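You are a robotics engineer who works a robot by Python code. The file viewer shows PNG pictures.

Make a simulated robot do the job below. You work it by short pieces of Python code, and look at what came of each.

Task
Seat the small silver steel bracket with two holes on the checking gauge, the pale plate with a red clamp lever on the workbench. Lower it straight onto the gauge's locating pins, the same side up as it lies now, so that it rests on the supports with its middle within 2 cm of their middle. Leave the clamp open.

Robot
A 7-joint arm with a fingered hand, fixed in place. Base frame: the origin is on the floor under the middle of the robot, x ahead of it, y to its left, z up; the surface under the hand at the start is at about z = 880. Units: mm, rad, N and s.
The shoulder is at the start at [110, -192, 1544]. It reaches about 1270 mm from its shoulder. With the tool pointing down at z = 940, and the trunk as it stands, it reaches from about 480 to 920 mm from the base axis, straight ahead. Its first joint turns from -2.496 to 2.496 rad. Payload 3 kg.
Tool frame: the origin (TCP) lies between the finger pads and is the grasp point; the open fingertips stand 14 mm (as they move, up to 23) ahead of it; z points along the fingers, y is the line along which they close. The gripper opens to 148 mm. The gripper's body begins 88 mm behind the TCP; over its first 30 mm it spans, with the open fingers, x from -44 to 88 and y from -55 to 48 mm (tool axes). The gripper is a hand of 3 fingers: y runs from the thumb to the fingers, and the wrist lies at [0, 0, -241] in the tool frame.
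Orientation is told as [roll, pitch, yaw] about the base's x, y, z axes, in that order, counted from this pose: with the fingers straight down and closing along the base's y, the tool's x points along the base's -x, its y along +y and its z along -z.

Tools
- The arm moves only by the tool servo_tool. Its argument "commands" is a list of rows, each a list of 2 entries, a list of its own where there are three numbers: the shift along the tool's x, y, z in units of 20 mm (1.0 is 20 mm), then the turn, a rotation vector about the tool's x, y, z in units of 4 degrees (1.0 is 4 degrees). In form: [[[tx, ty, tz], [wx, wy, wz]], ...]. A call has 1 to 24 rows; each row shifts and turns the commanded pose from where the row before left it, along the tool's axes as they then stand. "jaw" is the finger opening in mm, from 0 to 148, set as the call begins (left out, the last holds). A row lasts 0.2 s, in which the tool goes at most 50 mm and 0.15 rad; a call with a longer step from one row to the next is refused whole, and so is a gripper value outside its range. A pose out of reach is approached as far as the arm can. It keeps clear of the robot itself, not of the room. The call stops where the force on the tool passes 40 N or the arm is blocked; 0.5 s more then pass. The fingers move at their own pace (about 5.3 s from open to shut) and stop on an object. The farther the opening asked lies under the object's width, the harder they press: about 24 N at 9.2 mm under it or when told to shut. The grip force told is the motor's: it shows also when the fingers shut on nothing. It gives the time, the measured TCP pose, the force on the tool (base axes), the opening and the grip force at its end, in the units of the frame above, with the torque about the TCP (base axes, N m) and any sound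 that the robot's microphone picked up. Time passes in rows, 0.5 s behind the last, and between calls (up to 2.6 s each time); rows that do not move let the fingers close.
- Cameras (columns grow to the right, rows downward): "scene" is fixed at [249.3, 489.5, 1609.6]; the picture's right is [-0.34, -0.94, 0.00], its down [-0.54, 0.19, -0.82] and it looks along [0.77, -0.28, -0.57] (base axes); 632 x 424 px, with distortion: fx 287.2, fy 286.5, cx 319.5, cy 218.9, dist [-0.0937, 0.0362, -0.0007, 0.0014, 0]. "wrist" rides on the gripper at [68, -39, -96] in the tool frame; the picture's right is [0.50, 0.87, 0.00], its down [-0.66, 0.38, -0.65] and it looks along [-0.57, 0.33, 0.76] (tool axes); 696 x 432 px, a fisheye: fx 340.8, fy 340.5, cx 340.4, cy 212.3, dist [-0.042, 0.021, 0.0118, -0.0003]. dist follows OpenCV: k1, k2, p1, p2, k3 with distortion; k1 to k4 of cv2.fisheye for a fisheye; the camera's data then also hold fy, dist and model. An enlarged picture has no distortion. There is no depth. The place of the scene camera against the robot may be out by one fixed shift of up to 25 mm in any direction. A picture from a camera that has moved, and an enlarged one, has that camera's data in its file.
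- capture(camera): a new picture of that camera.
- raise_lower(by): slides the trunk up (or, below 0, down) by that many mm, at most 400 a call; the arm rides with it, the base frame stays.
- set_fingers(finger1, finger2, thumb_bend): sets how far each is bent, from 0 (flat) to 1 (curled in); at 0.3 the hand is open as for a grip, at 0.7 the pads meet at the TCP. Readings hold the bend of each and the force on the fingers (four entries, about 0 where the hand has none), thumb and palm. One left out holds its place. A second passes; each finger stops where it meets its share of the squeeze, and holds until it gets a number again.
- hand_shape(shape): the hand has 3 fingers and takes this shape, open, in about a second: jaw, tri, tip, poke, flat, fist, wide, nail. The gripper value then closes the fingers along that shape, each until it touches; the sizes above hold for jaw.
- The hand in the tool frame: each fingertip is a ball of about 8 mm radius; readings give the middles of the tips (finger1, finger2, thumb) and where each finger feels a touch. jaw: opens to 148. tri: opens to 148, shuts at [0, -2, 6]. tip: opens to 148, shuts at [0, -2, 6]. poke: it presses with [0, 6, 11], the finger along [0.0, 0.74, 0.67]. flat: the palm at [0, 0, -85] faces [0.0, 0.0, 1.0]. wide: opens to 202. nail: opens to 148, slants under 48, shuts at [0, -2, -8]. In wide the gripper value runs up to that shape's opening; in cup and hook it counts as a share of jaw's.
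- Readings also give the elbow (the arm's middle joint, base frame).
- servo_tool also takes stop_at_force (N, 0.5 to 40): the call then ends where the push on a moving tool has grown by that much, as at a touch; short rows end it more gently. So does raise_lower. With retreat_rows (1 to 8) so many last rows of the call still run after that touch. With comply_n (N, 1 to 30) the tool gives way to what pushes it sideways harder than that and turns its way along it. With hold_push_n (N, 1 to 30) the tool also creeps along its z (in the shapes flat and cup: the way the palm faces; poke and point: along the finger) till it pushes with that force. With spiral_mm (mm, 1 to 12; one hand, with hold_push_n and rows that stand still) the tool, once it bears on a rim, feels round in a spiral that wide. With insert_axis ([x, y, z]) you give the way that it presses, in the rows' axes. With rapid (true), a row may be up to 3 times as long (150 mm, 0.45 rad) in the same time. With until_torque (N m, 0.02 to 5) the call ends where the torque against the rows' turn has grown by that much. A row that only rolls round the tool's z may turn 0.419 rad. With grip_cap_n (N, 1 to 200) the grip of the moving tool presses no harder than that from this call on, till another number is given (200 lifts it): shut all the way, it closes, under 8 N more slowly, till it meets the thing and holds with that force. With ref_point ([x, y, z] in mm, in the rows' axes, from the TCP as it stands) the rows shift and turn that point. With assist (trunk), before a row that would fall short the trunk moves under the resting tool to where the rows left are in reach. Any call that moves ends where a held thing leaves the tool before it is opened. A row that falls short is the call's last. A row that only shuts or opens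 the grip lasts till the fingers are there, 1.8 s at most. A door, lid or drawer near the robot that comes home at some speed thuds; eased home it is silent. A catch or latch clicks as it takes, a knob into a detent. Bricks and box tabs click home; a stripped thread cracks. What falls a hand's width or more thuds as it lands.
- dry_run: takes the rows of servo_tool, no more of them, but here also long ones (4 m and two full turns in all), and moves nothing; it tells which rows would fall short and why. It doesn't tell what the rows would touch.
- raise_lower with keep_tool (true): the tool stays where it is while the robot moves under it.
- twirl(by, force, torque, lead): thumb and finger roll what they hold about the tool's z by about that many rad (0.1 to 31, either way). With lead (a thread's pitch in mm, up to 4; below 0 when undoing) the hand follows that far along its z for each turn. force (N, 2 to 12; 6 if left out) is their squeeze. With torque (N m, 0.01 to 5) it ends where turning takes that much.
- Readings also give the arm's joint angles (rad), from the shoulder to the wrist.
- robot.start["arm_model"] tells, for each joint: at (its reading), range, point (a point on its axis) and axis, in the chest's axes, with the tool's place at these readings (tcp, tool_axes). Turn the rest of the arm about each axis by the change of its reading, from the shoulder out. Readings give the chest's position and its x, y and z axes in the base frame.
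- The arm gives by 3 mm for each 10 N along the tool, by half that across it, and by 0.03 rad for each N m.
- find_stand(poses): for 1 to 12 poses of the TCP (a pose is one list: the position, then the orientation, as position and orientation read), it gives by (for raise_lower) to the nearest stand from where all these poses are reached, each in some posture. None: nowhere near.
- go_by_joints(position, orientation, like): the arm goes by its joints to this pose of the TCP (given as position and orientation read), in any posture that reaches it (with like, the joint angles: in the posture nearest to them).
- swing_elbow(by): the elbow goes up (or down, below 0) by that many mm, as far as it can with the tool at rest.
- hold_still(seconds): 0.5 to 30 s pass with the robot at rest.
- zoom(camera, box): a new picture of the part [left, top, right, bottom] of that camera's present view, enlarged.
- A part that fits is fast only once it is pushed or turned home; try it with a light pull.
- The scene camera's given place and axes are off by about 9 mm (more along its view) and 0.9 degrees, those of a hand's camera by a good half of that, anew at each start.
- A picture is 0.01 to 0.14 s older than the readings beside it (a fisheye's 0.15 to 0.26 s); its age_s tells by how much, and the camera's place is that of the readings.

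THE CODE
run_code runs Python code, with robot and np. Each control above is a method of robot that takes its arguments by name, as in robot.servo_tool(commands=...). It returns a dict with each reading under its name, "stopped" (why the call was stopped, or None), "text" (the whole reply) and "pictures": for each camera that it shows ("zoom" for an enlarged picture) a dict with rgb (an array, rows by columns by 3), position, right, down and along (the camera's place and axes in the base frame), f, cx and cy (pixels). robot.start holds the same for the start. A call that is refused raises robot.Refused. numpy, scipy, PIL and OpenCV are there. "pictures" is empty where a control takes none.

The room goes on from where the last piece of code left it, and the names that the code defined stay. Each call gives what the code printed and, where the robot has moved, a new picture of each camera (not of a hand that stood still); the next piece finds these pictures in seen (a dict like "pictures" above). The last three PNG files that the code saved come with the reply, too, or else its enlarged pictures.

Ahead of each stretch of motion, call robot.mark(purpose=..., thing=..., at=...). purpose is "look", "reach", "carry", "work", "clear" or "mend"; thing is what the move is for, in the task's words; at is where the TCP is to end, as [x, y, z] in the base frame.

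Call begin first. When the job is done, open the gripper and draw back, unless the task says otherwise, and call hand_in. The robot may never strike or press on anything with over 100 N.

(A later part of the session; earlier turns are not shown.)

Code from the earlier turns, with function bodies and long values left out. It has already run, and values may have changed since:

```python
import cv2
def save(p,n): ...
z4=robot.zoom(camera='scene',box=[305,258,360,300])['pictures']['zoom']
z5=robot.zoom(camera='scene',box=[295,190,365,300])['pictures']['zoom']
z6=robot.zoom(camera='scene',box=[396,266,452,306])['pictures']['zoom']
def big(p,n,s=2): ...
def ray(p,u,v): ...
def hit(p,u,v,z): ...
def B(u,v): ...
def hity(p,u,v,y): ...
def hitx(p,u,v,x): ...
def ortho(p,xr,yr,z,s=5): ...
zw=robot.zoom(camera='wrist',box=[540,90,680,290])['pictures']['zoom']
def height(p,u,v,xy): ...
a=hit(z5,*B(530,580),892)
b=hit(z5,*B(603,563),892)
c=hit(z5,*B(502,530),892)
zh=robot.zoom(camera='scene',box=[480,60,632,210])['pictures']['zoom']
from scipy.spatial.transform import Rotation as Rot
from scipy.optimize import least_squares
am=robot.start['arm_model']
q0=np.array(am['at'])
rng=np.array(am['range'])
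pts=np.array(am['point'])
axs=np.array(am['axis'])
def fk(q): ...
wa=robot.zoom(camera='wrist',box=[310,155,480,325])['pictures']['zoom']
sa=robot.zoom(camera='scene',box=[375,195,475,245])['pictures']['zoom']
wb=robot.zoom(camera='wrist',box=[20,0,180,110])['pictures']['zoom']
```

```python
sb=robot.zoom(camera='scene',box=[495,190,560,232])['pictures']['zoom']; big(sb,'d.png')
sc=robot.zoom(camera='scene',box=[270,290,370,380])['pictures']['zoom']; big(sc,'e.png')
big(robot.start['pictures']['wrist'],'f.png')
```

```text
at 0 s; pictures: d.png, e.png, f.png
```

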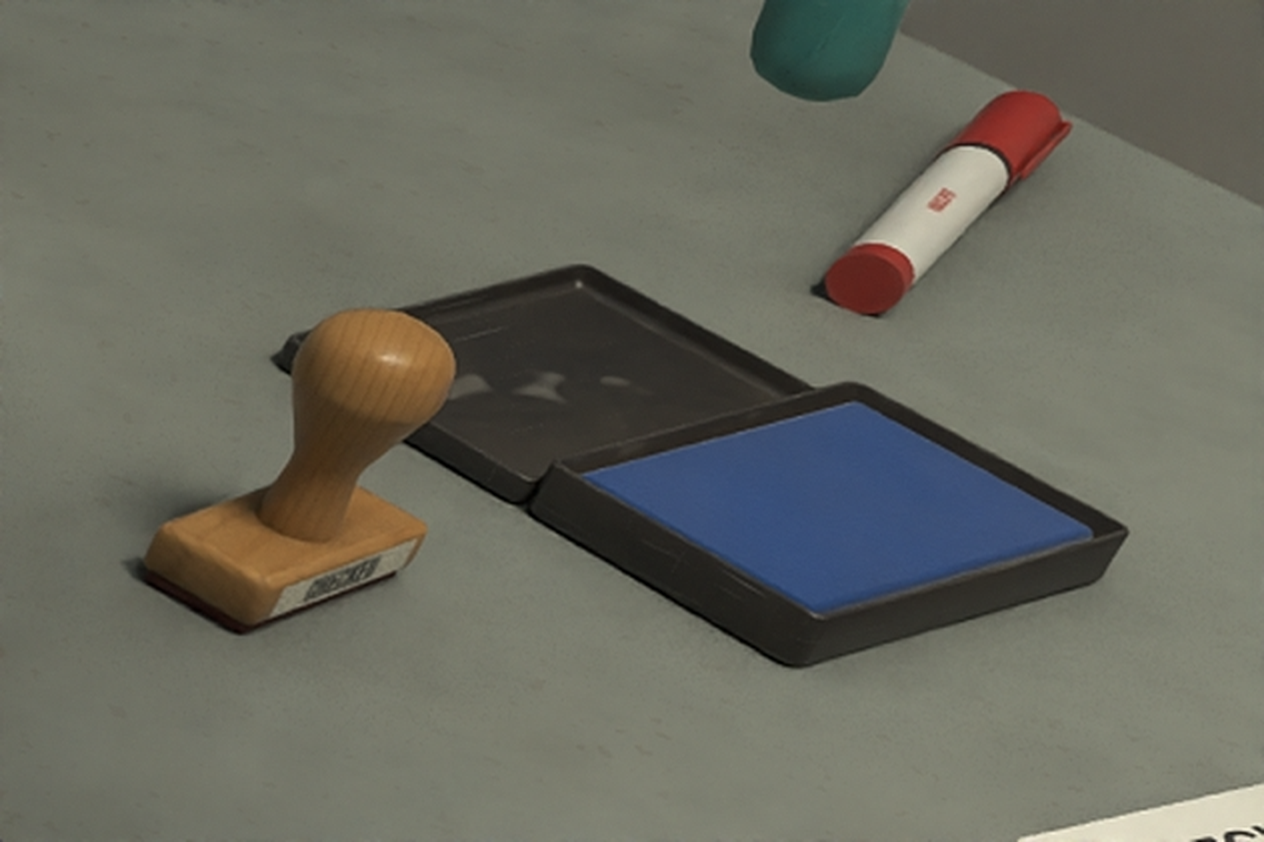

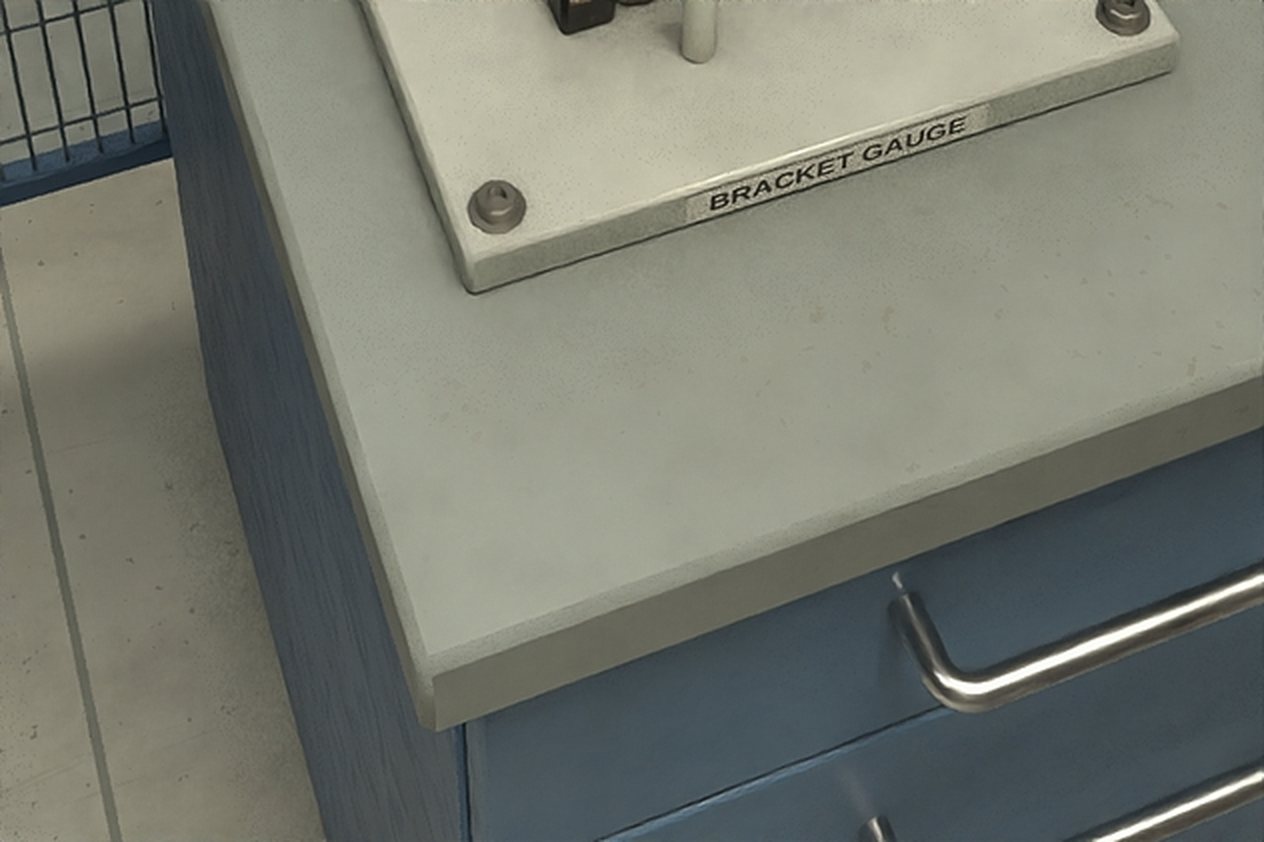

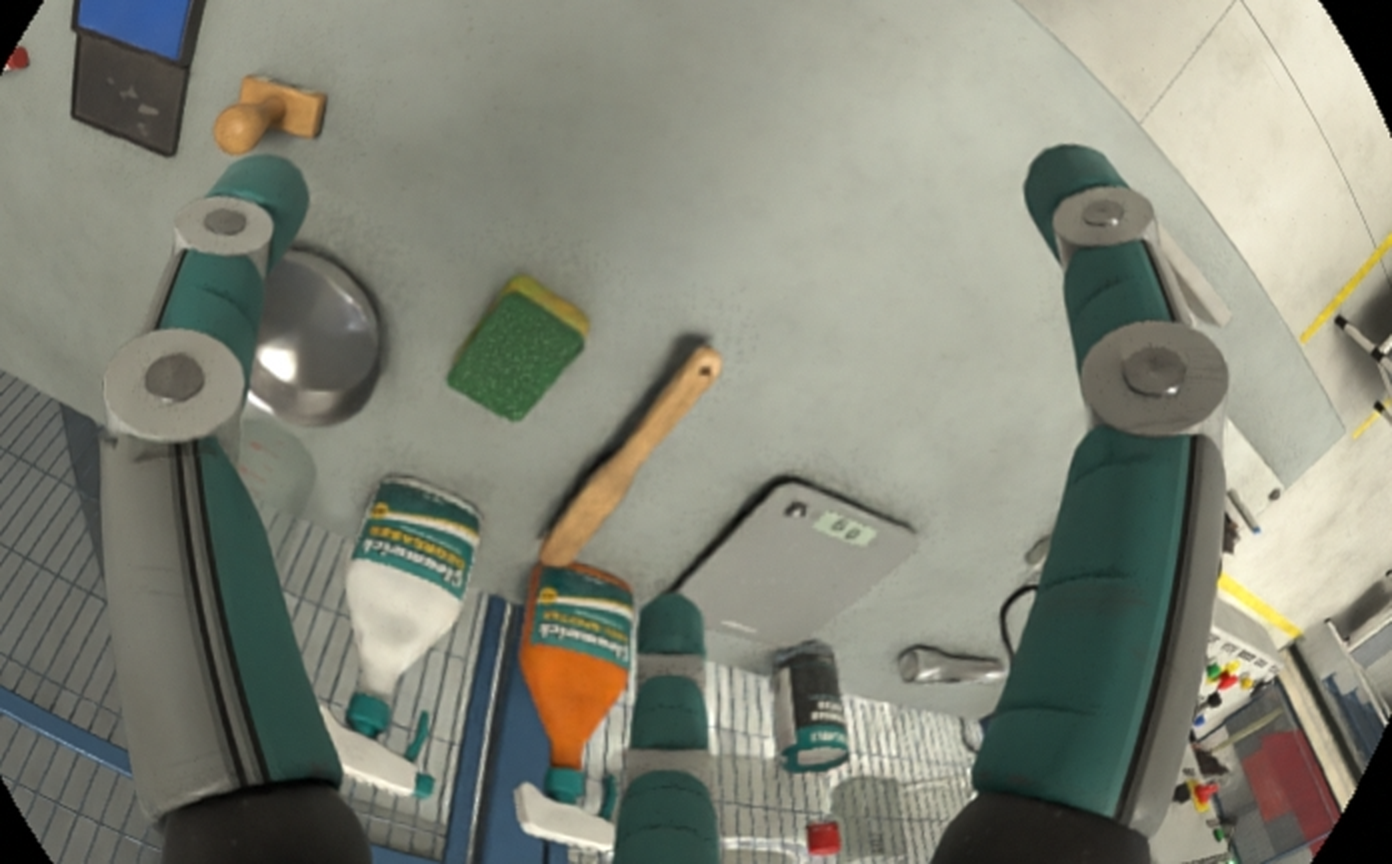

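```python
R0=np.diag([-1.,1,-1])
def Rof(o): return Rot.from_euler('xyz',o).as_matrix()@R0
def camdir(p,u,v):
    if p.get('model')=='fisheye':
        K=np.array([[p['f'],0,p['cx']],[0,p['fy'],p['cy']],[0,0,1]])
        x,y=cv2.fisheye.undistortPoints(np.array([[[u,v]]],float),K,np.array(p['dist'],float))[0,0]
    else: x,y=(u-p['cx'])/p['f'],(v-p['cy'])/p['f']
    d=np.array([x,y,1.]); return d/np.linalg.norm(d)
def camR(p):
    M=np.stack([p['right'],p['down'],p['along']],1); U,_,Vt=np.linalg.svd(M); return U@Vt
OBS=[]; FIX={}
def ob(name,cam,p,u,v,s=1.0): OBS.append((name,cam,np.array(p['position']),camR(p),camdir(p,*B(u,v)),s))
for n,a,b in [('brush',(327,263),(921,458)),('d1',(797,788),(304,472)),('d2',(1001,873),(151,508)),('d3',(937,932),(116,468)),('d4',(734,850),(266,434))]:
    ob(n,'w',wa,*a); ob(n,'s',sa,*b)
ob('logo','w',wa,458,1235,2); ob('logo','s',z5,945,97,2)
for n,a,b in [('pen',(299,902),(864,284)),('spot',(652,1049),(615,381)),('pad1',(423,645),(1093,534)),('pentxt',(110,864),(942,200))]:
    ob(n,'w',wb,*a,1.5); ob(n,'s',sb,*b,1.5)
ob('sens1','w',zw,677,1156); ob('sens1','s',z4,538,480)
ob('screw1','w',zw,766,1060); ob('screw1','s',sc,497,194)
ob('corner','w',zw,1137,884,2); ob('corner','s',sc,434,678,2)
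ob('bNL','w',zw,565,567,1.5); ob('bNL','s',z6,465,714,1.5)
ob('bNR','w',zw,315,347,1.5); ob('bNR','s',z6,1179,474,1.5)
st=robot.start; Rs=Rof(st['orientation']); Ps=np.array(st['position'])
for n,t in zip(('f1_0','f2_0','th_0'),st['fingertips']): FIX[n]=Ps+Rs@np.array(t)
w0=st['pictures']['wrist']
ob('f2_0','w',wa,201,1215,2); ob('f1_0','w',w0,1070,190,2); ob('th_0','w',w0,265,198,2)
ob('f2_0','s',zh,382,626,3); ob('f1_0','s',zh,598,732,3)
def corr(x,cam,pos,R):
    k=0 if cam=='s' else 6
    return pos+R@x[k:k+3], R@Rot.from_rotvec(x[k+3:k+6]).as_matrix()
def tri(rays):
    A=np.zeros((3,3)); b=np.zeros(3)
    for o,d in rays: M=np.eye(3)-np.outer(d,d); A+=M; b+=M@o
    return np.linalg.solve(A,b)
ZP={'corner':(878,3),'spot':(882,3)}
def solve(extra=None,verbose=True):
    names=[n for n in dict.fromkeys(o[0] for o in OBS) if n not in FIX and sum(o[0]==n for o in OBS)>1]
    X0=np.concatenate([np.zeros(12)]+[tri([(o[2],o[3]@o[4]) for o in OBS if o[0]==n]) for n in names])
    use=[o for o in OBS if o[0] in names or o[0] in FIX]
    def res(x):
        P={n:x[12+3*i:15+3*i] for i,n in enumerate(names)}; P.update(FIX); r=[]
        dR={'s':Rot.from_rotvec(x[3:6]).as_matrix(),'w':Rot.from_rotvec(x[9:12]).as_matrix()}; dt={'s':x[0:3],'w':x[6:9]}
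        for n,cam,pos,R,d,s in use:
            r+=list(np.cross(P[n]-(pos+R@dt[cam]),R@dR[cam]@d)/(0.6*s))
        r+=list(x[0:3]/15)+list(x[3:6]/0.011)+list(x[6:9]/3.5)+list(x[9:12]/0.007)
        for n,(z,s) in ZP.items(): r.append((P[n][2]-z)/s)
        if extra: r+=extra(P)
        return np.array(r)
    S=least_squares(res,X0,x_scale='jac'); x=S.x
    sd=np.sqrt(np.diag(np.linalg.inv(S.jac.T@S.jac)))
    P={n:x[12+3*i:15+3*i] for i,n in enumerate(names)}
    if verbose:
        print('cost',S.cost,'scene',x[:3],np.degrees(x[3:6]),'wrist',x[6:9],np.degrees(x[9:12]))
        for i,n in enumerate(names): print(n,P[n].round(1),sd[12+3*i:15+3*i].round(1),[round(float(np.linalg.norm(S.fun[3*j:3*j+3])),1) for j,o in enumerate(use) if o[0]==n])
        for n in FIX: print(n,[round(float(np.linalg.norm(S.fun[3*j:3*j+3])),1) for j,o in enumerate(use) if o[0]==n])
    return x[:12],P
CX,PT=solve()
def fixp(p,cam):
    pos,R=corr(CX,cam,np.array(p['position']),camR(p)); q=dict(p); q.update(position=pos,right=R[:,0],down=R[:,1],along=R[:,2]); return q
zz=PT['sens1'][2]
print('pins',hit(fixp(z4,'s'),*B(386,320),zz),hit(fixp(z4,'s'),*B(861,190),zz))
zz=PT['bNL'][2]-24
print('holes',hit(fixp(z6,'s'),*B(401,546),zz),hit(fixp(z6,'s'),*B(813,410),zz))
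```

```text
cost 13.45672054988022 scene [11.918 13.636  9.968] [-0.326  0.706  0.131] wrist [3.244 2.084 3.508] [ 0.135  0.132 -0.065]
brush [ 937.2 -343.4  920.4] [2.  1.8 2.1] [0.4, 0.4]
d1 [1022.2 -166.6  900.1] [2.7 2.8 2.5] [0.3, 0.3]
d2 [1021.7 -107.1  900.4] [2.9 3.1 2.5] [0.4, 0.4]
d3 [1044.5 -107.2  901.5] [2.9 3.1 2.6] [0.1, 0.1]
d4 [1045.5 -166.6  900.5] [2.8 2.8 2.5] [0.3, 0.3]
logo [1208.5 -135.7  902.4] [3.9 3.5 3.3] [0.1, 0.1]
pen [ 942.9 -932.7  887.3] [4.1 6.1 4.6] [0.0, 0.0]
spot [ 935.9 -835.3  882.3] [3.  3.4 2.6] [0.2, 0.2]
pad1 [ 838.3 -868.1  889.9] [3.  4.3 3.8] [0.2, 0.2]
pentxt [ 956.2 -973.6  897.5] [4.6 7.5 5.1] [0.1, 0.1]
sens1 [777.9 251.4 962.4] [3.6 5.  2.4] [0.7, 0.7]
screw1 [739.9 335.4 908.5] [4.1 5.6 2.7] [1.8, 1.8]
corner [616.6 396.5 879.5] [4.5 6.1 2.7] [1.8, 1.8]
bNL [663.6  10.1 905.4] [2.8 3.7 2.2] [0.8, 0.8]
bNR [ 664.2 -123.2  903.5] [2.4 3.  2.1] [0.1, 0.1]
f1_0 [0.9, 0.8]
f2_0 [0.6, 1.2]
th_0 [1.0]
pins [815.213 261.184 962.404] [815.709 181.892 962.404]
holes [708.307 -16.779 881.36 ] [708.914 -96.214 881.36 ]
at 0 s; pictures: none, as the robot has not moved
```

```python
Cp=np.array(st['chest position']); Cr=np.array(st['chest axes']).T
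def fkb(q,dz=0):
    p,R=fk(q); return Cp+[0,0,dz]+Cr@p, Cr@R
mid=rng.mean(1); half=(rng[:,1]-rng[:,0])/2
def ik(P,R,dz,qi=None):
    qi=np.clip(q0 if qi is None else qi,rng[:,0]+1e-3,rng[:,1]-1e-3)
    def f(q):
        p,Rq=fkb(q,dz); return np.r_[p-P,300*Rot.from_matrix(Rq@R.T).as_rotvec(),1.0*((q-mid)/half)**8]
    s=least_squares(f,qi,bounds=(rng[:,0],rng[:,1]),max_nfev=150); return s.x,np.linalg.norm(s.fun[:6])
np.set_printoptions(precision=2,suppress=True,linewidth=160)
for yaw,off in ((np.pi/2,-24),(-np.pi/2,24)):
  for dz in (0,-100,-200,-300):
    print('yaw',round(yaw,2),'dz',dz)
    for P in ([709+off,-56,905],[709+off,-56,1010],[815+off,221,1010],[815+off,221,960]):
        q,e=ik(np.array(P,float),Rof([0,0,yaw]),dz); print('  ',P,q,round(e,1))
```

```text
yaw 1.57 dz 0
   [685, -56, 905] [ 0.43  0.51 -0.49 -0.19 -0.06 -0.26 -2.54] 0.0
   [685, -56, 1010] [ 0.45  0.61 -0.51 -0.22  0.3  -0.29 -2.8 ] 0.0
   [791, 221, 1010] [-0.15  0.49 -0.25  0.04 -0.05 -0.54 -2.49] 0.0
   [791, 221, 960] [-0.19  0.45 -0.22  0.06 -0.09 -0.54 -2.52] 0.0
yaw 1.57 dz -100
   [685, -56, 905] [ 0.45  0.61 -0.51 -0.21  0.29 -0.29 -2.78] 0.0
   [685, -56, 1010] [ 0.7   0.65 -0.63 -0.09  0.39 -0.49 -2.69] 53.9
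   [791, 221, 1010] [-0.14  0.55 -0.25  0.02  0.04 -0.57 -2.49] 0.0
   [791, 221, 960] [-0.14  0.52 -0.26  0.02 -0.   -0.55 -2.49] 0.0
yaw 1.57 dz -200
   [685, -56, 905] [ 0.69  0.65 -0.63 -0.09  0.39 -0.48 -2.69] 51.4
   [685, -56, 1010] [ 0.8   0.65 -0.63  0.06  0.46 -0.68 -2.55] 80.1
   [791, 221, 1010] [-0.26  0.6  -0.16  0.01  0.08 -0.61 -2.55] 0.0
   [791, 221, 960] [-0.17  0.58 -0.23  0.01  0.07 -0.59 -2.51] 0.0
yaw 1.57 dz -300
   [685, -56, 905] [ 0.8   0.65 -0.63  0.05  0.46 -0.67 -2.56] 80.0
   [685, -56, 1010] [ 0.9   0.65 -0.63  0.1   0.6  -0.68 -2.51] 113.5
   [791, 221, 1010] [-0.35  0.63 -0.09  0.04  0.06 -0.68 -2.59] 7.0
   [791, 221, 960] [-0.35  0.62 -0.09  0.03  0.06 -0.65 -2.59] 0.0
yaw -1.57 dz 0
   [733, -56, 905] [ 0.37  0.5  -0.42 -0.15 -0.07 -0.3   0.51] 0.0
   [733, -56, 1010] [ 0.4   0.59 -0.44 -0.18  0.19 -0.33  0.37] 0.0
   [839, 221, 1010] [-0.34  0.43 -0.09  0.16 -0.05 -0.64  0.5 ] 9.7
   [839, 221, 960] [-0.34  0.41 -0.09  0.16 -0.06 -0.61  0.5 ] 16.9
yaw -1.57 dz -100
   [733, -56, 905] [ 0.41  0.59 -0.45 -0.18  0.18 -0.33  0.38] 0.0
   [733, -56, 1010] [ 0.73  0.65 -0.63 -0.06  0.37 -0.5   0.47] 22.7
   [839, 221, 1010] [-0.34  0.49 -0.09  0.15 -0.02 -0.68  0.51] 3.7
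   [839, 221, 960] [-0.34  0.46 -0.09  0.16 -0.04 -0.67  0.5 ] 5.3
yaw -1.57 dz -200
   [733, -56, 905] [ 0.72  0.65 -0.63 -0.07  0.37 -0.49  0.46] 20.5
   [733, -56, 1010] [ 0.81  0.65 -0.63  0.06  0.42 -0.67  0.57] 44.7
   [839, 221, 1010] [-0.33  0.55 -0.09  0.1   0.02 -0.68  0.52] 11.7
   [839, 221, 960] [-0.33  0.52 -0.09  0.12 -0.   -0.68  0.52] 5.9
yaw -1.57 dz -300
   [733, -56, 905] [ 0.81  0.65 -0.63  0.06  0.42 -0.66  0.57] 44.6
   [733, -56, 1010] [ 0.89  0.65 -0.63  0.11  0.54 -0.68  0.62] 81.2
   [839, 221, 1010] [-0.33  0.62 -0.09  0.07  0.05 -0.68  0.52] 32.5
   [839, 221, 960] [-0.33  0.59 -0.09  0.08  0.04 -0.68  0.52] 20.7
at 0 s; pictures: none, as the robot has not moved
```

```python
def rows_from(poses,P,R):
    rows=[]
    for Pn,Rn in poses:
        t=R.T@(np.array(Pn)-P)/20; w=Rot.from_matrix(R.T@Rn).as_rotvec()/np.radians(4)
        rows.append([[float(a) for a in t],[float(a) for a in w]]); P=np.array(Pn,float); R=Rn
    return rows
Rg=Rof([0,0,np.pi/2])
way=[([725,-190,1040],Rg),([688,-56,950],Rg),([688,-56,900],Rg),([695,-50,990],Rg),([760,130,1010],Rg),([795,221,1000],Rg),([795,221,955],Rg),([790,221,1040],Rg)]
print(robot.dry_run(commands=rows_from(way,Ps,Rs))['text'])
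for P in ([785,221,955],[795,221,955],[795,221,1000],[805,225,955],[815,225,955]):
    print(P,robot.find_stand(poses=[P+[0,0,np.pi/2]])['text'])
print(robot.find_stand(poses=[p+[0,0,np.pi/2] for p,_ in way[1:]])['text'])
```

```text
would fall short: row 1, 2, 3, 4, 5, 6, 7, 8 (row 1: joint 3, 6 at its end (1 is at the shoulder); short by 308.0 mm and 1.571 rad; another posture of the arm reaches the last pose; with assist the robot looks for a place from which the rows are in reach)
fingertips at the last pose, as now bent (base frame): [[750.0, 151.0, 1034.0], [750.0, 293.0, 1033.0], [873.0, 222.0, 1034.0]]
[785, 221, 955] by: -200.0
[795, 221, 955] by: -200.0
[795, 221, 1000] by: -100.0
[805, 225, 955] by: -200.0
[815, 225, 955] by: -300.0
by: 100.0
at 0 s; pictures: scene, wrist
```

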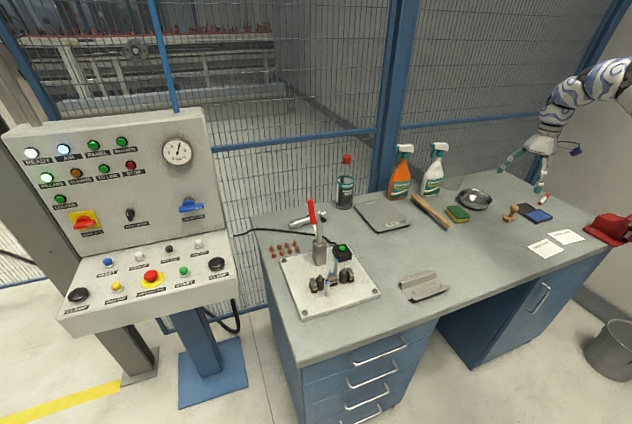

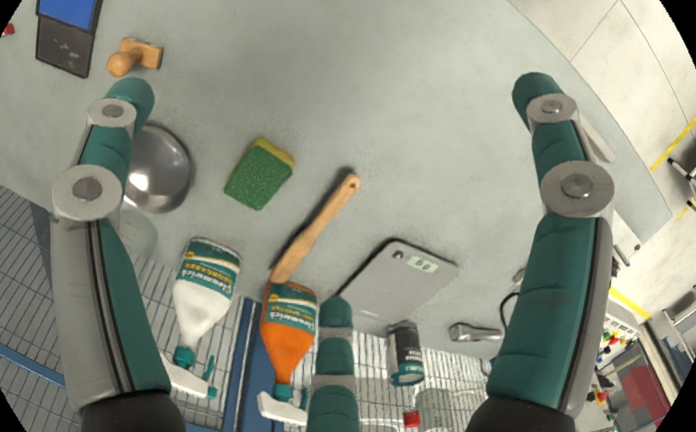

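```python
from scipy.spatial.transform import Slerp
def bez(ctrl,n,Ra,Rb,ease=True):
    ctrl=np.array(ctrl,float); ts=np.linspace(0,1,400); C=[]
    for t in ts:
        c=ctrl.copy()
        while len(c)>1: c=c[:-1]*(1-t)+c[1:]*t
        C.append(c[0])
    C=np.array(C); L=np.r_[0,np.cumsum(np.linalg.norm(np.diff(C,axis=0),axis=1))]; L/=L[-1]
    w=np.minimum(np.minimum(np.arange(1,n+1),np.arange(n,0,-1)),3) if ease else np.ones(n); s=np.cumsum(w)/w.sum()
    sl=Slerp([0,1],Rot.from_matrix([Ra,Rb]))
    return [(np.array([np.interp(a,L,C[:,k]) for k in range(3)]),sl(min(a,1)).as_matrix()) for a in s]
for ctrl in ([Ps,[800,-420,1080],[725,-190,1030]],[Ps,[830,-380,1120],[725,-190,1030]],[Ps,[850,-330,1130],[730,-170,1030]],[Ps,[785,-455,1050],[725,-190,1020]]):
    ps=bez(ctrl,16,Rs,Rg)+way[1:]
    print(ctrl[1:],robot.dry_run(commands=rows_from(ps,Ps,Rs))['text'].split('\n')[0])
```

```text
[[800, -420, 1080], [725, -190, 1030]] would fall short: row 2, 3, 4, 5, 6, 7, 8, 9, 10, 11, 12, 13, 14, 15, 16, 17, 18, 19, 20, 21, 22, 23 (row 2: joint 3, 6 at its end (1 is at the shoulder); short by 16.0 mm and 0.087 rad; another posture of the arm reaches the last pose; with assist the robot looks for a place from which the rows are in reach)
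[[830, -380, 1120], [725, -190, 1030]] would fall short: row 3, 4, 5, 6, 7, 8, 9, 10, 11, 12, 13, 14, 15, 16, 17, 18, 19, 20, 21, 22, 23 (row 3: joint 3, 6 at its end (1 is at the shoulder); short by 21.0 mm and 0.105 rad; another posture of the arm reaches the last pose; with assist the robot looks for a place from which the rows are in reach)
[[850, -330, 1130], [730, -170, 1030]] would fall short: row 4, 5, 6, 7, 8, 9, 10, 11, 12, 13, 14, 15, 16, 17, 18, 19, 20, 21, 22, 23 (row 4: joint 3, 6 at its end (1 is at the shoulder); short by 24.0 mm and 0.105 rad; another posture of the arm reaches the last pose; with assist the robot looks for a place from which the rows are in reach)
[[785, -455, 1050], [725, -190, 1020]] would fall short: row 2, 3, 4, 5, 6, 7, 8, 9, 10, 11, 12, 13, 14, 15, 16, 17, 18, 19, 20, 21, 22, 23 (row 2: joint 3, 6 at its end (1 is at the shoulder); short by 17.0 mm and 0.087 rad; another posture of the arm reaches the last pose; with assist the robot looks for a place from which the rows are in reach)
at 0 s; pictures: scene, wrist
```

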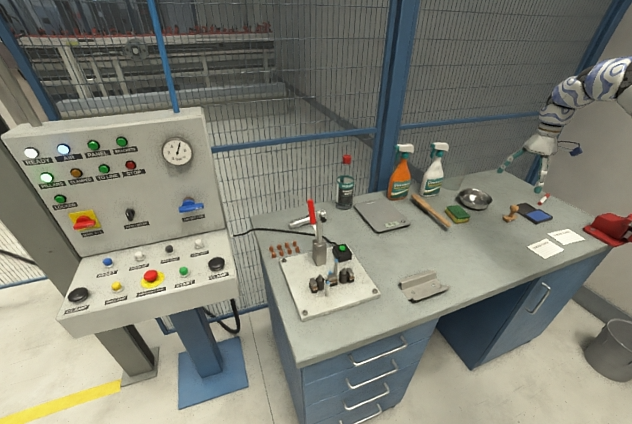

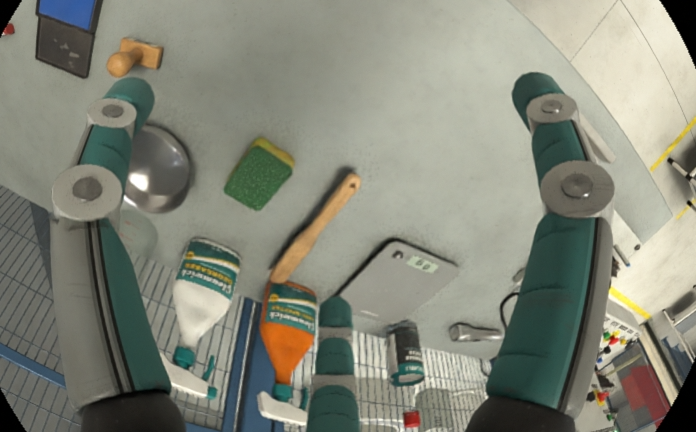

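```python
for d in ([0,0,-100],[50,-20,0],[40,-15,-100]):
    print(d,robot.dry_run(commands=rows_from(bez([Ps,Ps+d],6,Rs,Rs),Ps,Rs))['text'].split('\n')[0])
for A in ([705,-120,1010],[700,-100,1000],[715,-150,1020]):
    qa,e=ik(np.array(A,float),Rg,0); print(A,qa,e)
qa,e=ik(np.array([705,-120,1010.]),Rg,0)
for t in np.linspace(0,1,9):
    p,R=fkb(q0+(qa-q0)*t); print(p.round(0),R[:,2])
def proj_w(P,R,X):
    Rc=R@(Rs.T@camR(w0)); pc=P+R@(Rs.T@(w0['position']-Ps)); c=Rc.T@(np.array(X)-pc)
    th=np.arctan2(np.hypot(c[0],c[1]),c[2]); k=w0['dist']; td=th*(1+k[0]*th**2+k[1]*th**4+k[2]*th**6+k[3]*th**8)
    return (np.array([w0['cx'],w0['cy']])+w0['f']*td*c[:2]/np.hypot(c[0],c[1])).round(0)
for A in ([705,-120,1010],[688,-56,950],[793,221,1000],[770,150,1000]):
    print(A,[proj_w(np.array(A,float),Rg,X) for X in ([708,-17,881],[709,-96,881],[815,261,962],[815,182,962])])
```

```text
[0, 0, -100] would fall short: row 2, 3, 4, 5 (row 2: joint 3, 6 at its end (1 is at the shoulder); short by 17.0 mm and 0.0 rad; the last pose is in reach with the trunk moved by -100.0 mm; with assist the robot looks for a place from which the rows are in reach)
[50, -20, 0] every row is in reach
[40, -15, -100] every row is in reach
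[705, -120, 1010] [ 0.59  0.61 -0.53 -0.2   0.29 -0.31 -2.88] 0.014578897619859999
[700, -100, 1000] [ 0.55  0.6  -0.52 -0.2   0.26 -0.3  -2.83] 0.011036996795760355
[715, -150, 1020] [ 0.66  0.62 -0.53 -0.19  0.31 -0.32 -2.93] 0.018547920226643286
[ 780. -453. 1191.] [ 0. -0. -1.]
[ 796. -403. 1159.] [-0.01  0.01 -1.  ]
[ 803. -354. 1127.] [-0.01  0.02 -1.  ]
[ 802. -305. 1099.] [-0.02  0.02 -1.  ]
[ 794. -260. 1073.] [-0.02  0.03 -1.  ]
[ 779. -218. 1051.] [-0.02  0.03 -1.  ]
[ 758. -181. 1033.] [-0.02  0.02 -1.  ]
[ 733. -148. 1019.] [-0.01  0.01 -1.  ]
[ 705. -120. 1010.] [-0. -0. -1.]
[705, -120, 1010] [array([277., 187.]), array([320., 110.]), array([119., 348.]), array([116., 324.])]
[688, -56, 950] [array([278., 160.]), array([346.,  40.]), array([ 86., 369.]), array([ 75., 344.])]
[793, 221, 1000] [array([628., -92.]), array([ 684., -168.]), array([265., 193.]), array([344.,  56.])]
[770, 150, 1000] [array([555., -47.]), array([ 614., -127.]), array([194., 256.]), array([229., 163.])]
at 0 s; pictures: scene, wrist
```

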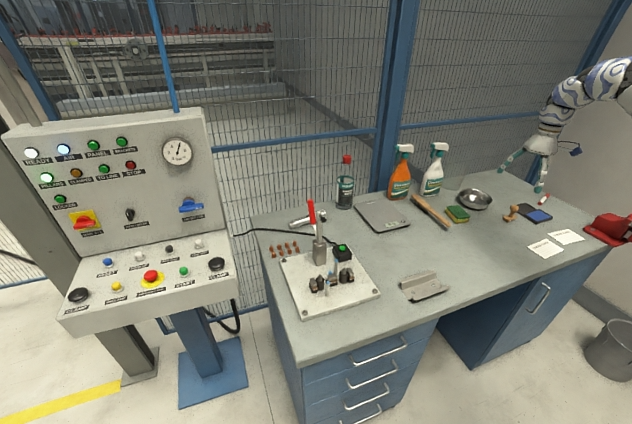

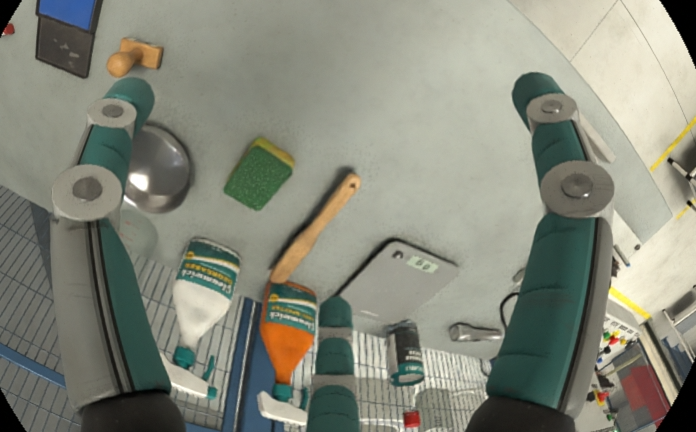

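```python
A=[700,-100,1000]
qa,e=ik(np.array(A,float),Rg,0)
robot.mark(purpose='reach',thing='small silver steel bracket',at=[686,-56,902])
r=robot.go_by_joints(position=A,orientation=[0,0,np.pi/2],like=[float(a) for a in qa])
print(r['text']); r1=r
```

```text
Traceback (most recent call last):
  File "code13", line 5, in <module>
    r=robot.go_by_joints(position=A,orientation=[0,0,np.pi/2],like=[float(a) for a in qa])
Refused: it found no way there; nothing moved
at 0 s; pictures: scene, wrist
```

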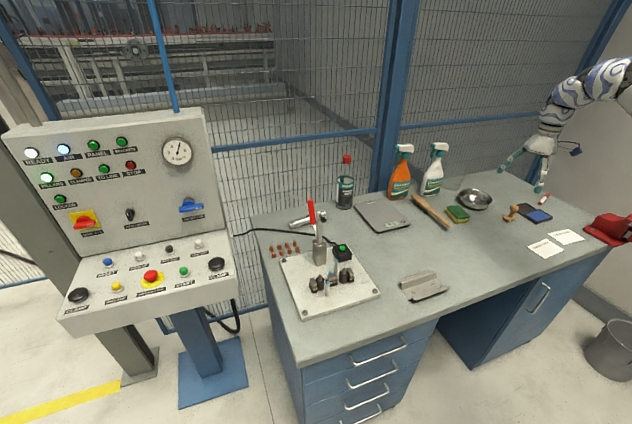

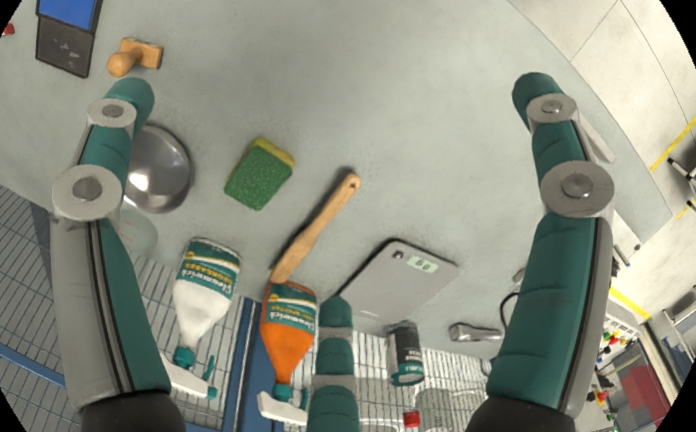

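```python
for P in ([700,-100,1000],[720,-100,1000],[700,-100,970],[686,-56,950],[686,-56,902],[740,-120,1000]):
    print(P,robot.find_stand(poses=[P+[0,0,np.pi/2]])['text'])
for ctrl in ([Ps,[880,-450,1100],[850,-200,1020],[720,-100,990]],[Ps,[860,-430,1100],[830,-200,1000],[700,-80,970]],[Ps,[900,-400,1120],[880,-150,1030],[720,-80,990]]):
    ps=bez(ctrl,17,Rs,Rg)+way[1:]
    print(ctrl[1:],robot.dry_run(commands=rows_from(ps,Ps,Rs))['text'].split('\n')[0])
```

```text
[700, -100, 1000] by: 100.0
[720, -100, 1000] by: 100.0
[700, -100, 970] by: 100.0
[686, -56, 950] by: 100.0
[686, -56, 902] by: 0.0
[740, -120, 1000] by: 100.0
[[880, -450, 1100], [850, -200, 1020], [720, -100, 990]] would fall short: row 9, 10, 11, 12, 13, 14, 15, 16, 17, 18, 19, 20, 21, 22, 23, 24 (row 9: joint 3, 6 at its end (1 is at the shoulder); short by 9.0 mm and 0.035 rad; another posture of the arm reaches the last pose; with assist the robot looks for a place from which the rows are in reach)
[[860, -430, 1100], [830, -200, 1000], [700, -80, 970]] would fall short: row 7, 8, 9, 10, 11, 12, 13, 14, 15, 16, 17, 18, 19, 20, 21, 22, 23, 24 (row 7: joint 3, 6 at its end (1 is at the shoulder); short by 28.0 mm and 0.087 rad; another posture of the arm reaches the last pose; with assist the robot looks for a place from which the rows are in reach)
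[[900, -400, 1120], [880, -150, 1030], [720, -80, 990]] would fall short: row 11, 12, 13, 14, 15, 16, 17, 18, 19, 20, 21 (row 11: joint 2, 3 at its end (1 is at the shoulder); short by 23.0 mm and 0.07 rad; another posture of the arm reaches the last pose; with assist the robot looks for a place from which the rows are in reach)
at 0 s; pictures: scene, wrist
```

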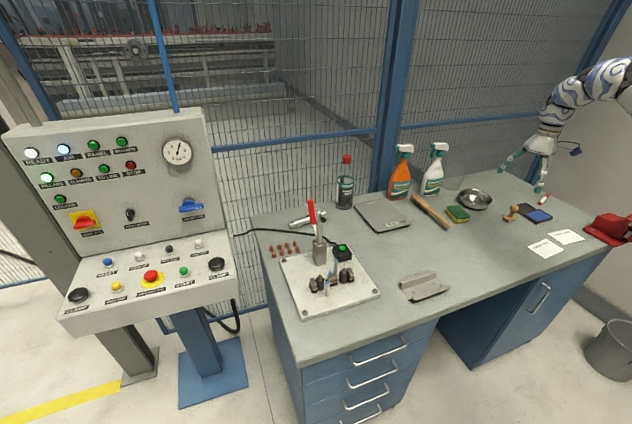

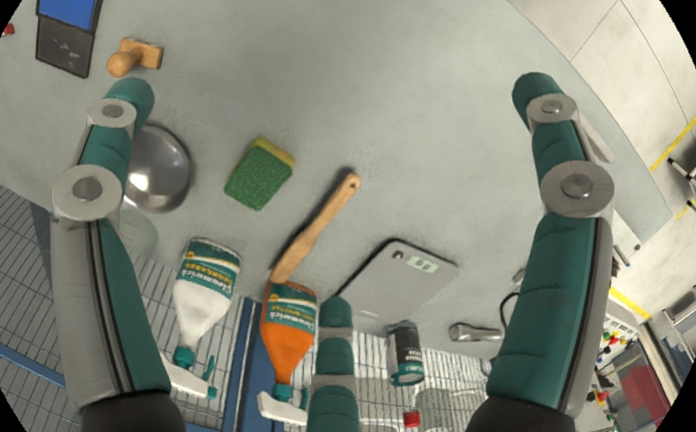

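```python
from scipy.optimize import minimize
def margin(P,R,dz):
    q,e=ik(np.array(P,float),R,dz)
    def eq(x):
        p,Rq=fkb(x[:7],dz); return np.r_[(p-P)/300,Rot.from_matrix(Rq@R.T).as_rotvec()]
    s=minimize(lambda x:-x[7],np.r_[q,0],constraints=[{'type':'eq','fun':eq},{'type':'ineq','fun':lambda x:np.r_[x[:7]-rng[:,0]-x[7],rng[:,1]-x[:7]-x[7]]}],method='SLSQP')
    return s.x[7] if s.success else -9,s.x[:7]
for dz in (0,40,70,100,130):
    print('dz',dz)
    for P in ([700,-100,1000],[686,-56,950],[686,-56,902],[795,221,1000],[795,221,955],[805,225,955]):
        m,q=margin(np.array(P,float),Rg,dz); print('  ',P,round(m,3),q)
```

```text
dz 0
   [700, -100, 1000] 0.052 [ 0.33  0.59 -0.35 -0.25  0.2  -0.25 -2.93]
   [686, -56, 950] 0.096 [ 0.48  0.55 -0.53 -0.19  0.09 -0.28 -2.62]
   [686, -56, 902] 0.116 [ 0.46  0.5  -0.51 -0.18 -0.09 -0.27 -2.52]
   [795, 221, 1000] 0.155 [-0.36  0.49 -0.09  0.03 -0.02 -0.53 -2.6 ]
   [795, 221, 955] 0.151 [-0.36  0.46 -0.09  0.05 -0.04 -0.53 -2.6 ]
   [805, 225, 955] 0.108 [-0.36  0.43 -0.09  0.1  -0.05 -0.57 -2.61]
dz 40
   [700, -100, 1000] 0.087 [ 0.57  0.56 -0.54 -0.18  0.12 -0.29 -2.71]
   [686, -56, 950] 0.113 [ 0.46  0.51 -0.52 -0.18 -0.06 -0.27 -2.53]
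   [686, -56, 902] 0.128 [ 0.45  0.46 -0.5  -0.17 -0.23 -0.27 -2.44]
   [795, 221, 1000] 0.152 [-0.36  0.46 -0.09  0.05 -0.03 -0.53 -2.6 ]
   [795, 221, 955] 0.128 [-0.36  0.41 -0.09  0.1  -0.06 -0.55 -2.61]
   [805, 225, 955] -9 [-0.36  0.39 -0.09  0.16 -0.08 -0.6  -2.63]
dz 70
   [700, -100, 1000] 0.113 [ 0.54  0.53 -0.52 -0.18  0.01 -0.28 -2.66]
   [686, -56, 950] 0.122 [ 0.45  0.48 -0.51 -0.17 -0.17 -0.27 -2.47]
   [686, -56, 902] 0.14 [ 0.45  0.43 -0.49 -0.16 -0.33 -0.27 -2.4 ]
   [795, 221, 1000] 0.141 [-0.36  0.43 -0.09  0.08 -0.05 -0.54 -2.6 ]
   [795, 221, 955] -9 [-0.36  0.37 -0.09  0.16 -0.08 -0.58 -2.63]
   [805, 225, 955] -9 [-0.36  0.37 -0.09  0.16 -0.08 -0.58 -2.63]
dz 100
   [700, -100, 1000] 0.121 [ 0.53  0.5  -0.51 -0.18 -0.09 -0.28 -2.6 ]
   [686, -56, 950] 0.133 [ 0.45  0.45 -0.5  -0.16 -0.27 -0.27 -2.42]
   [686, -56, 902] 0.153 [ 0.44  0.4  -0.47 -0.14 -0.42 -0.27 -2.37]
   [795, 221, 1000] -9 [-0.36  0.38 -0.09  0.16 -0.08 -0.59 -2.62]
   [795, 221, 955] -9 [-0.36  0.36 -0.09  0.16 -0.09 -0.57 -2.63]
   [805, 225, 955] -9 [-0.36  0.36 -0.09  0.16 -0.09 -0.56 -2.63]
dz 130
   [700, -100, 1000] 0.131 [ 0.53  0.47 -0.5  -0.17 -0.2  -0.27 -2.54]
   [686, -56, 950] 0.145 [ 0.45  0.42 -0.48 -0.15 -0.37 -0.27 -2.39]
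   [686, -56, 902] 0.17 [ 0.44  0.37 -0.46 -0.13 -0.5  -0.28 -2.37]
   [795, 221, 1000] -9 [-0.36  0.37 -0.09  0.16 -0.09 -0.57 -2.63]
   [795, 221, 955] -9 [-0.36  0.35 -0.09  0.16 -0.09 -0.55 -2.63]
   [805, 225, 955] -9 [-0.36  0.35 -0.09  0.16 -0.09 -0.54 -2.63]
at 0 s; pictures: none, as the robot has not moved
```

```python
way2=[([686,-56,935],Rg),([686,-56,900],Rg),([692,-50,945],Rg),([735,60,1000],Rg),([795,221,1000],Rg),([795,221,955],Rg)]
for c1,c2,e in (([900,-400,1120],[880,-150,990],[710,-80,965]),([880,-400,1120],[860,-150,990],[710,-80,965]),([870,-400,1080],[850,-150,970],[710,-80,960]),([900,-400,1060],[880,-150,970],[710,-80,960]),([930,-400,1060],[900,-150,970],[710,-80,960]),([860,-350,1150],[900,-130,1000],[710,-70,960]),([950,-380,1120],[930,-120,1000],[720,-70,970]),([990,-380,1120],[960,-120,1000],[720,-70,970])):
    ps=bez([Ps,c1,c2,e],18,Rs,Rg)+way2
    print(c1,c2,e,robot.dry_run(commands=rows_from(ps,Ps,Rs))['text'].split('\n')[0][:230])
```

```text
[900, -400, 1120] [880, -150, 990] [710, -80, 965] would fall short: row 12, 13, 14, 15, 16, 17, 18, 19, 20, 21, 22, 23 (row 12: joint 2, 3 at its end (1 is at the shoulder); short by 32.0 mm and 0.105 rad; another posture of the arm reaches the last pose; with assist the robot lo
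[880, -400, 1120] [860, -150, 990] [710, -80, 965] would fall short: row 10, 11, 12, 13, 14, 15, 16, 17, 18, 19, 20, 21, 22, 23 (row 10: joint 2, 3 at its end (1 is at the shoulder); short by 22.0 mm and 0.07 rad; another posture of the arm reaches the last pose; with assist the r
[870, -400, 1080] [850, -150, 970] [710, -80, 960] would fall short: row 9, 10, 11, 12, 13, 14, 15, 16, 17, 18, 19, 20, 21, 22, 23 (row 9: joint 2, 3 at its end (1 is at the shoulder); short by 11.0 mm and 0.035 rad; another posture of the arm reaches the last pose; with assist th
[900, -400, 1060] [880, -150, 970] [710, -80, 960] would fall short: row 13, 14, 15, 16, 17, 18, 19, 20, 21, 22, 23 (row 13: joint 2, 3 at its end (1 is at the shoulder); short by 34.0 mm and 0.105 rad; another posture of the arm reaches the last pose; with assist the robot looks 
[930, -400, 1060] [900, -150, 970] [710, -80, 960] would fall short: row 13, 14, 15, 16, 17, 18, 19, 20, 21, 22, 23 (row 13: joint 2, 3 at its end (1 is at the shoulder); short by 12.0 mm and 0.035 rad; another posture of the arm reaches the last pose; with assist the robot looks 
[860, -350, 1150] [900, -130, 1000] [710, -70, 960] would fall short: row 11, 12, 13, 14, 15, 16, 17, 18, 19, 20, 21, 22, 23 (row 11: joint 2, 3 at its end (1 is at the shoulder); short by 11.0 mm and 0.035 rad; another posture of the arm reaches the last pose; with assist the robo
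[950, -380, 1120] [930, -120, 1000] [720, -70, 970] would fall short: row 14, 15, 16, 17, 18, 19, 20, 21, 22, 23 (row 14: joint 2, 3 at its end (1 is at the shoulder); short by 23.0 mm and 0.07 rad; another posture of the arm reaches the last pose; with assist the robot looks for a
[990, -380, 1120] [960, -120, 1000] [720, -70, 970] would fall short: row 14, 15, 16, 17, 18, 19, 20, 21, 22, 23 (row 14: joint 2, 3 at its end (1 is at the shoulder); short by 6.0 mm and 0.017 rad; another posture of the arm reaches the last pose; with assist the robot looks for a
at 0 s; pictures: scene, wrist
```

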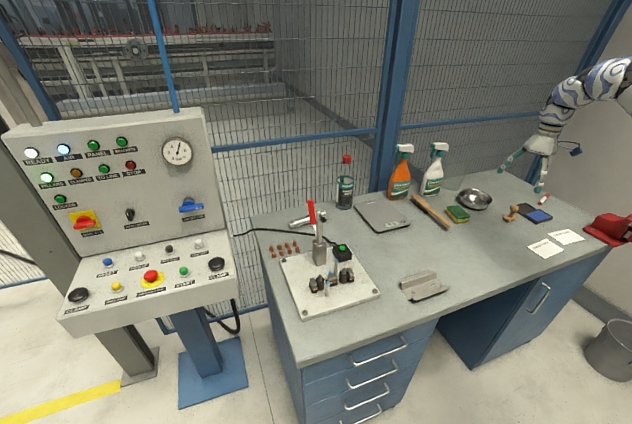

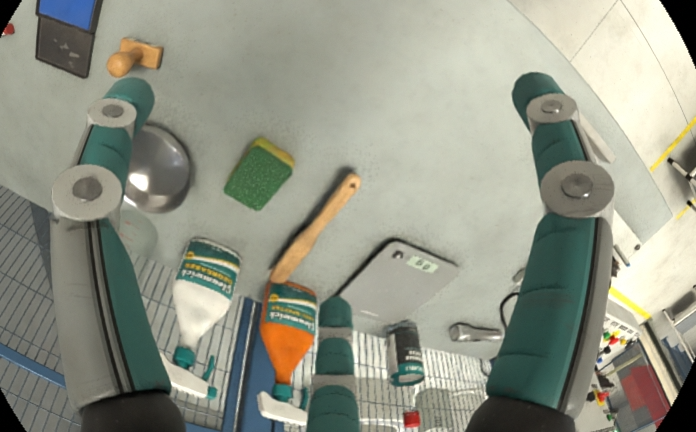

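```python
rs_=np.random.default_rng(0)
def allik(P,R,dz,n=40):
    out=[]
    for _ in range(n):
        q,e=ik(np.array(P,float),R,dz,rs_.uniform(rng[:,0],rng[:,1]))
        if e<1 and not any(np.abs(q[:6]-o[:6]).max()<0.15 for o in out): out.append(q)
    return out
for dz in (0,100,200):
    for P in ([686,-56,902],[700,-100,990],[795,221,955]):
        print(dz,P)
        for q in allik(P,Rg,dz,25): print('    ',q,round(min((q-rng[:,0]).min(),(rng[:,1]-q).min()),3))
```

```text
0 [686, -56, 902]
     [ 0.94  0.28 -0.58 -0.22  1.99  0.24  1.14] 0.043
     [-0.92  0.12  0.47  0.16 -2.24  0.44  0.17] 0.154
     [ 0.28  0.14 -0.62  0.44 -1.32 -0.68  2.67] 0.0
     [ 0.42  0.5  -0.49 -0.19 -0.07 -0.26 -2.54] 0.109
     [ 0.5   0.06 -0.47  0.26  2.21  0.48 -0.08] 0.157
     [ 1.48 -0.41 -0.62  0.2   0.51  0.25  0.04] 0.006
     [-0.66  0.16  0.6   0.39  1.19 -0.68 -2.5 ] 0.0
     [ 1.64 -0.33 -0.53  0.08  0.58  0.34  0.19] 0.085
     [-1.14  0.3   0.52 -0.16 -2.26  0.26 -0.51] 0.106
     [-0.85  0.47  0.52 -0.1   0.16 -0.36  2.89] 0.111
0 [700, -100, 990]
     [-0.76  0.16  0.49  0.2  -2.31  0.52  0.15] 0.137
     [-0.81  0.55  0.54 -0.11 -0.08 -0.39  2.9 ] 0.085
     [ 0.55  0.59 -0.52 -0.2   0.23 -0.3  -2.8 ] 0.055
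     [-1.13  0.2   0.61 -0.02 -2.17  0.41 -0.3 ] 0.017
     [ 0.52  0.11 -0.5   0.29  2.22  0.56 -0.2 ] 0.123
     [ 1.77 -0.37 -0.55  0.03  0.43  0.41  0.17] 0.049
0 [795, 221, 955]
     [-0.22  0.45 -0.2   0.07 -0.09 -0.54 -2.54] 0.137
100 [686, -56, 902]
     [-1.02  0.14  0.42  0.02 -2.17  0.32 -0.11] 0.205
     [ 0.41  0.41 -0.45 -0.15 -0.4  -0.26 -2.39] 0.148
     [ 0.65  0.01 -0.45  0.18  2.08  0.37  0.05] 0.175
     [-0.72  0.13  0.53  0.33  0.99 -0.61 -2.64] 0.067
     [-0.77  0.38  0.45 -0.07  0.38 -0.35  2.86] 0.137
     [ 0.33  0.1  -0.55  0.4  -1.1  -0.62  2.79] 0.057
     [ 0.94  0.15 -0.48 -0.12  1.75  0.29  0.91] 0.144
100 [700, -100, 990]
     [ 0.59  0.05 -0.47  0.25  2.2   0.46 -0.13] 0.159
     [-0.6   0.16  0.59  0.38  1.15 -0.67 -2.61] 0.008
     [ 0.51  0.49 -0.49 -0.18 -0.12 -0.27 -2.59] 0.12
     [-0.75  0.46  0.5  -0.1   0.19 -0.36  2.81] 0.128
     [ 0.35  0.14 -0.6   0.43 -1.27 -0.68  2.61] 0.001
     [ 1.12  0.13 -0.58 -0.13  1.75  0.35  0.82] 0.046
     [-0.87  0.12  0.47  0.13 -2.23  0.42  0.04] 0.155
     [ 1.    0.28 -0.57 -0.21  1.98  0.24  1.05] 0.063
100 [795, 221, 955]
200 [686, -56, 902]
     [ 0.78  0.1  -0.37 -0.02  1.89  0.25  0.62] 0.255
     [-0.74  0.26  0.23 -0.14 -2.21  0.14 -0.49] 0.152
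     [-0.62  0.32  0.32 -0.02  0.43 -0.33  2.98] 0.026
     [ 0.43  0.3  -0.42 -0.07 -0.62 -0.3  -2.45] 0.212
200 [700, -100, 990]
     [-0.9   0.25  0.38 -0.13 -2.18  0.22 -0.54] 0.17
     [-0.64  0.14  0.51  0.32  0.93 -0.61 -2.75] 0.071
     [ 0.43  0.1  -0.54  0.38 -1.07 -0.61  2.75] 0.066
     [ 0.76  0.01 -0.45  0.16  2.05  0.36  0.03] 0.178
     [-0.67  0.37  0.43 -0.06  0.39 -0.35  2.81] 0.193
     [ 0.51  0.39 -0.46 -0.13 -0.44 -0.28 -2.47] 0.165
     [ 0.94  0.19 -0.46 -0.14  1.82  0.25  0.9 ] 0.154
200 [795, 221, 955]
at 0 s; pictures: none, as the robot has not moved
```

```python
robot.mark(purpose='reach',thing='small silver steel bracket',at=[686,-56,902])
for A in ([705,-80,975],[695,-70,960]):
    m,qa=margin(np.array(A,float),Rg,0); print(A,m,qa)
    try:
        r=robot.go_by_joints(position=A,orientation=[0,0,np.pi/2],like=[float(a) for a in qa]); print(r['text']); r1=r; break
    except robot.Refused as e: print('refused',e)
```

```text
[705, -80, 975] 0.07540404743470791 [ 0.57  0.57 -0.55 -0.17  0.16 -0.31 -2.7 ]
refused it found no way there; nothing moved
[695, -70, 960] 0.08768981794836318 [ 0.52  0.56 -0.54 -0.18  0.12 -0.29 -2.66]
refused it found no way there; nothing moved
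at 0 s; pictures: scene, wrist
```

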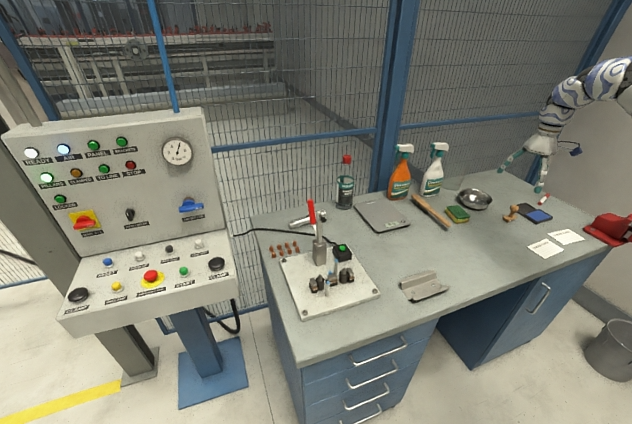

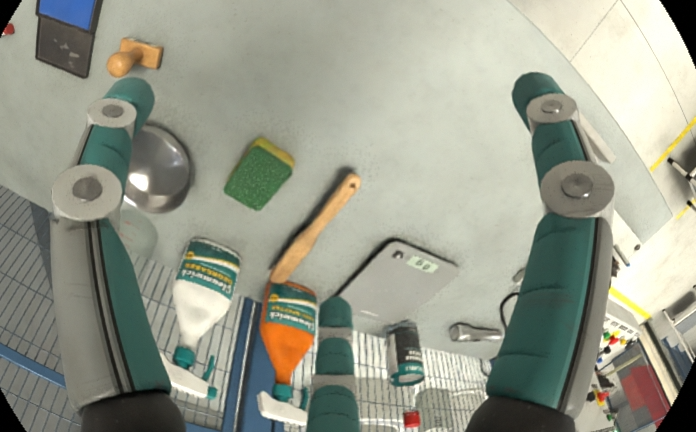

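```python
def dr(ps,P=Ps,R=Rs): return robot.dry_run(commands=rows_from(ps,P,R))['text'].split('\n')[0][:260]
def pol(r,a,z): return np.array([109+r*np.cos(a),-192+r*np.sin(a),z])
def Ry(y): return Rof([0,0,y])
# far arc to the gauge, then in to the bracket
ps=[(pol(780,-0.35,1150),Ry(0)),(pol(820,-0.2,1080),Ry(.3)),(pol(820,0.1,1030),Ry(.8)),(pol(820,0.4,1000),Ry(1.3)),([795,221,1000],Rg),([795,221,955],Rg),([795,221,1000],Rg)]+bez([[795,221,1000],[700,-50,1000],[686,-56,902]],14,Rg,Rg,False)
print(dr(ps))
# along the joint-linear path
m,qa=margin(np.array([695,-70,960.]),Rg,0)
ps=[fkb(q0+(qa-q0)*t) for t in np.linspace(0,1,21)[1:]]
print(dr(ps))
# radial probes
for z in (1000,950,900,850,800):
    ps=[(pol(780,-0.35,1130),Ry(0)),(pol(780,-0.1,1000),Ry(.7)),(pol(760,0.2,z),Rg)]+[(pol(r,0.2,z),Rg) for r in range(740,559,-20)]
    print(z,dr(ps))
```

```text
would fall short: row 12, 13, 14, 15, 16, 17, 18, 19, 20, 21 (row 12: joint 2, 3 at its end (1 is at the shoulder); short by 11.0 mm and 0.0 rad; another posture of the arm reaches the last pose; with assist the robot looks for a place from which the rows are 
would fall short: row 1, 3, 4, 5, 6, 8, 9, 10, 11, 12, 13, 14, 15, 16, 17, 18, 19, 20 (row 1: joint 3, 6 at its end (1 is at the shoulder); short by 20.0 mm and 0.052 rad; the last pose is in reach with the trunk moved by 50.0 mm; with assist the robot looks f
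1000 would fall short: row 6, 7, 8, 9, 10, 11, 12, 13 (row 6: joint 2, 3 at its end (1 is at the shoulder); short by 21.0 mm and 0.0 rad; the last pose is in reach with the trunk moved by 100.0 mm; with assist the robot looks for a place from which the rows are in 
950 would fall short: row 6, 7, 8, 9, 10, 11, 12, 13 (row 6: joint 2, 3 at its end (1 is at the shoulder); short by 6.0 mm and 0.0 rad; the last pose is in reach with the trunk moved by 50.0 mm; with assist the robot looks for a place from which the rows are in re
900 would fall short: row 8, 9, 10, 11, 12, 13 (row 8: joint 2, 3 at its end (1 is at the shoulder); short by 20.0 mm and 0.0 rad; another posture of the arm reaches the last pose; with assist the robot looks for a place from which the rows are in reach)
850 would fall short: row 10, 11, 12, 13 (row 10: joint 2, 3, 4 at its end (1 is at the shoulder); short by 23.0 mm and 0.0 rad; another posture of the arm reaches the last pose; with assist the robot looks for a place from which the rows are in reach)
800 would fall short: row 11, 12, 13 (row 11: joint 3, 4 at its end (1 is at the shoulder); short by 11.0 mm and 0.0 rad; another posture of the arm reaches the last pose; with assist the robot looks for a place from which the rows are in reach)
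at 0 s; pictures: scene, wrist
```

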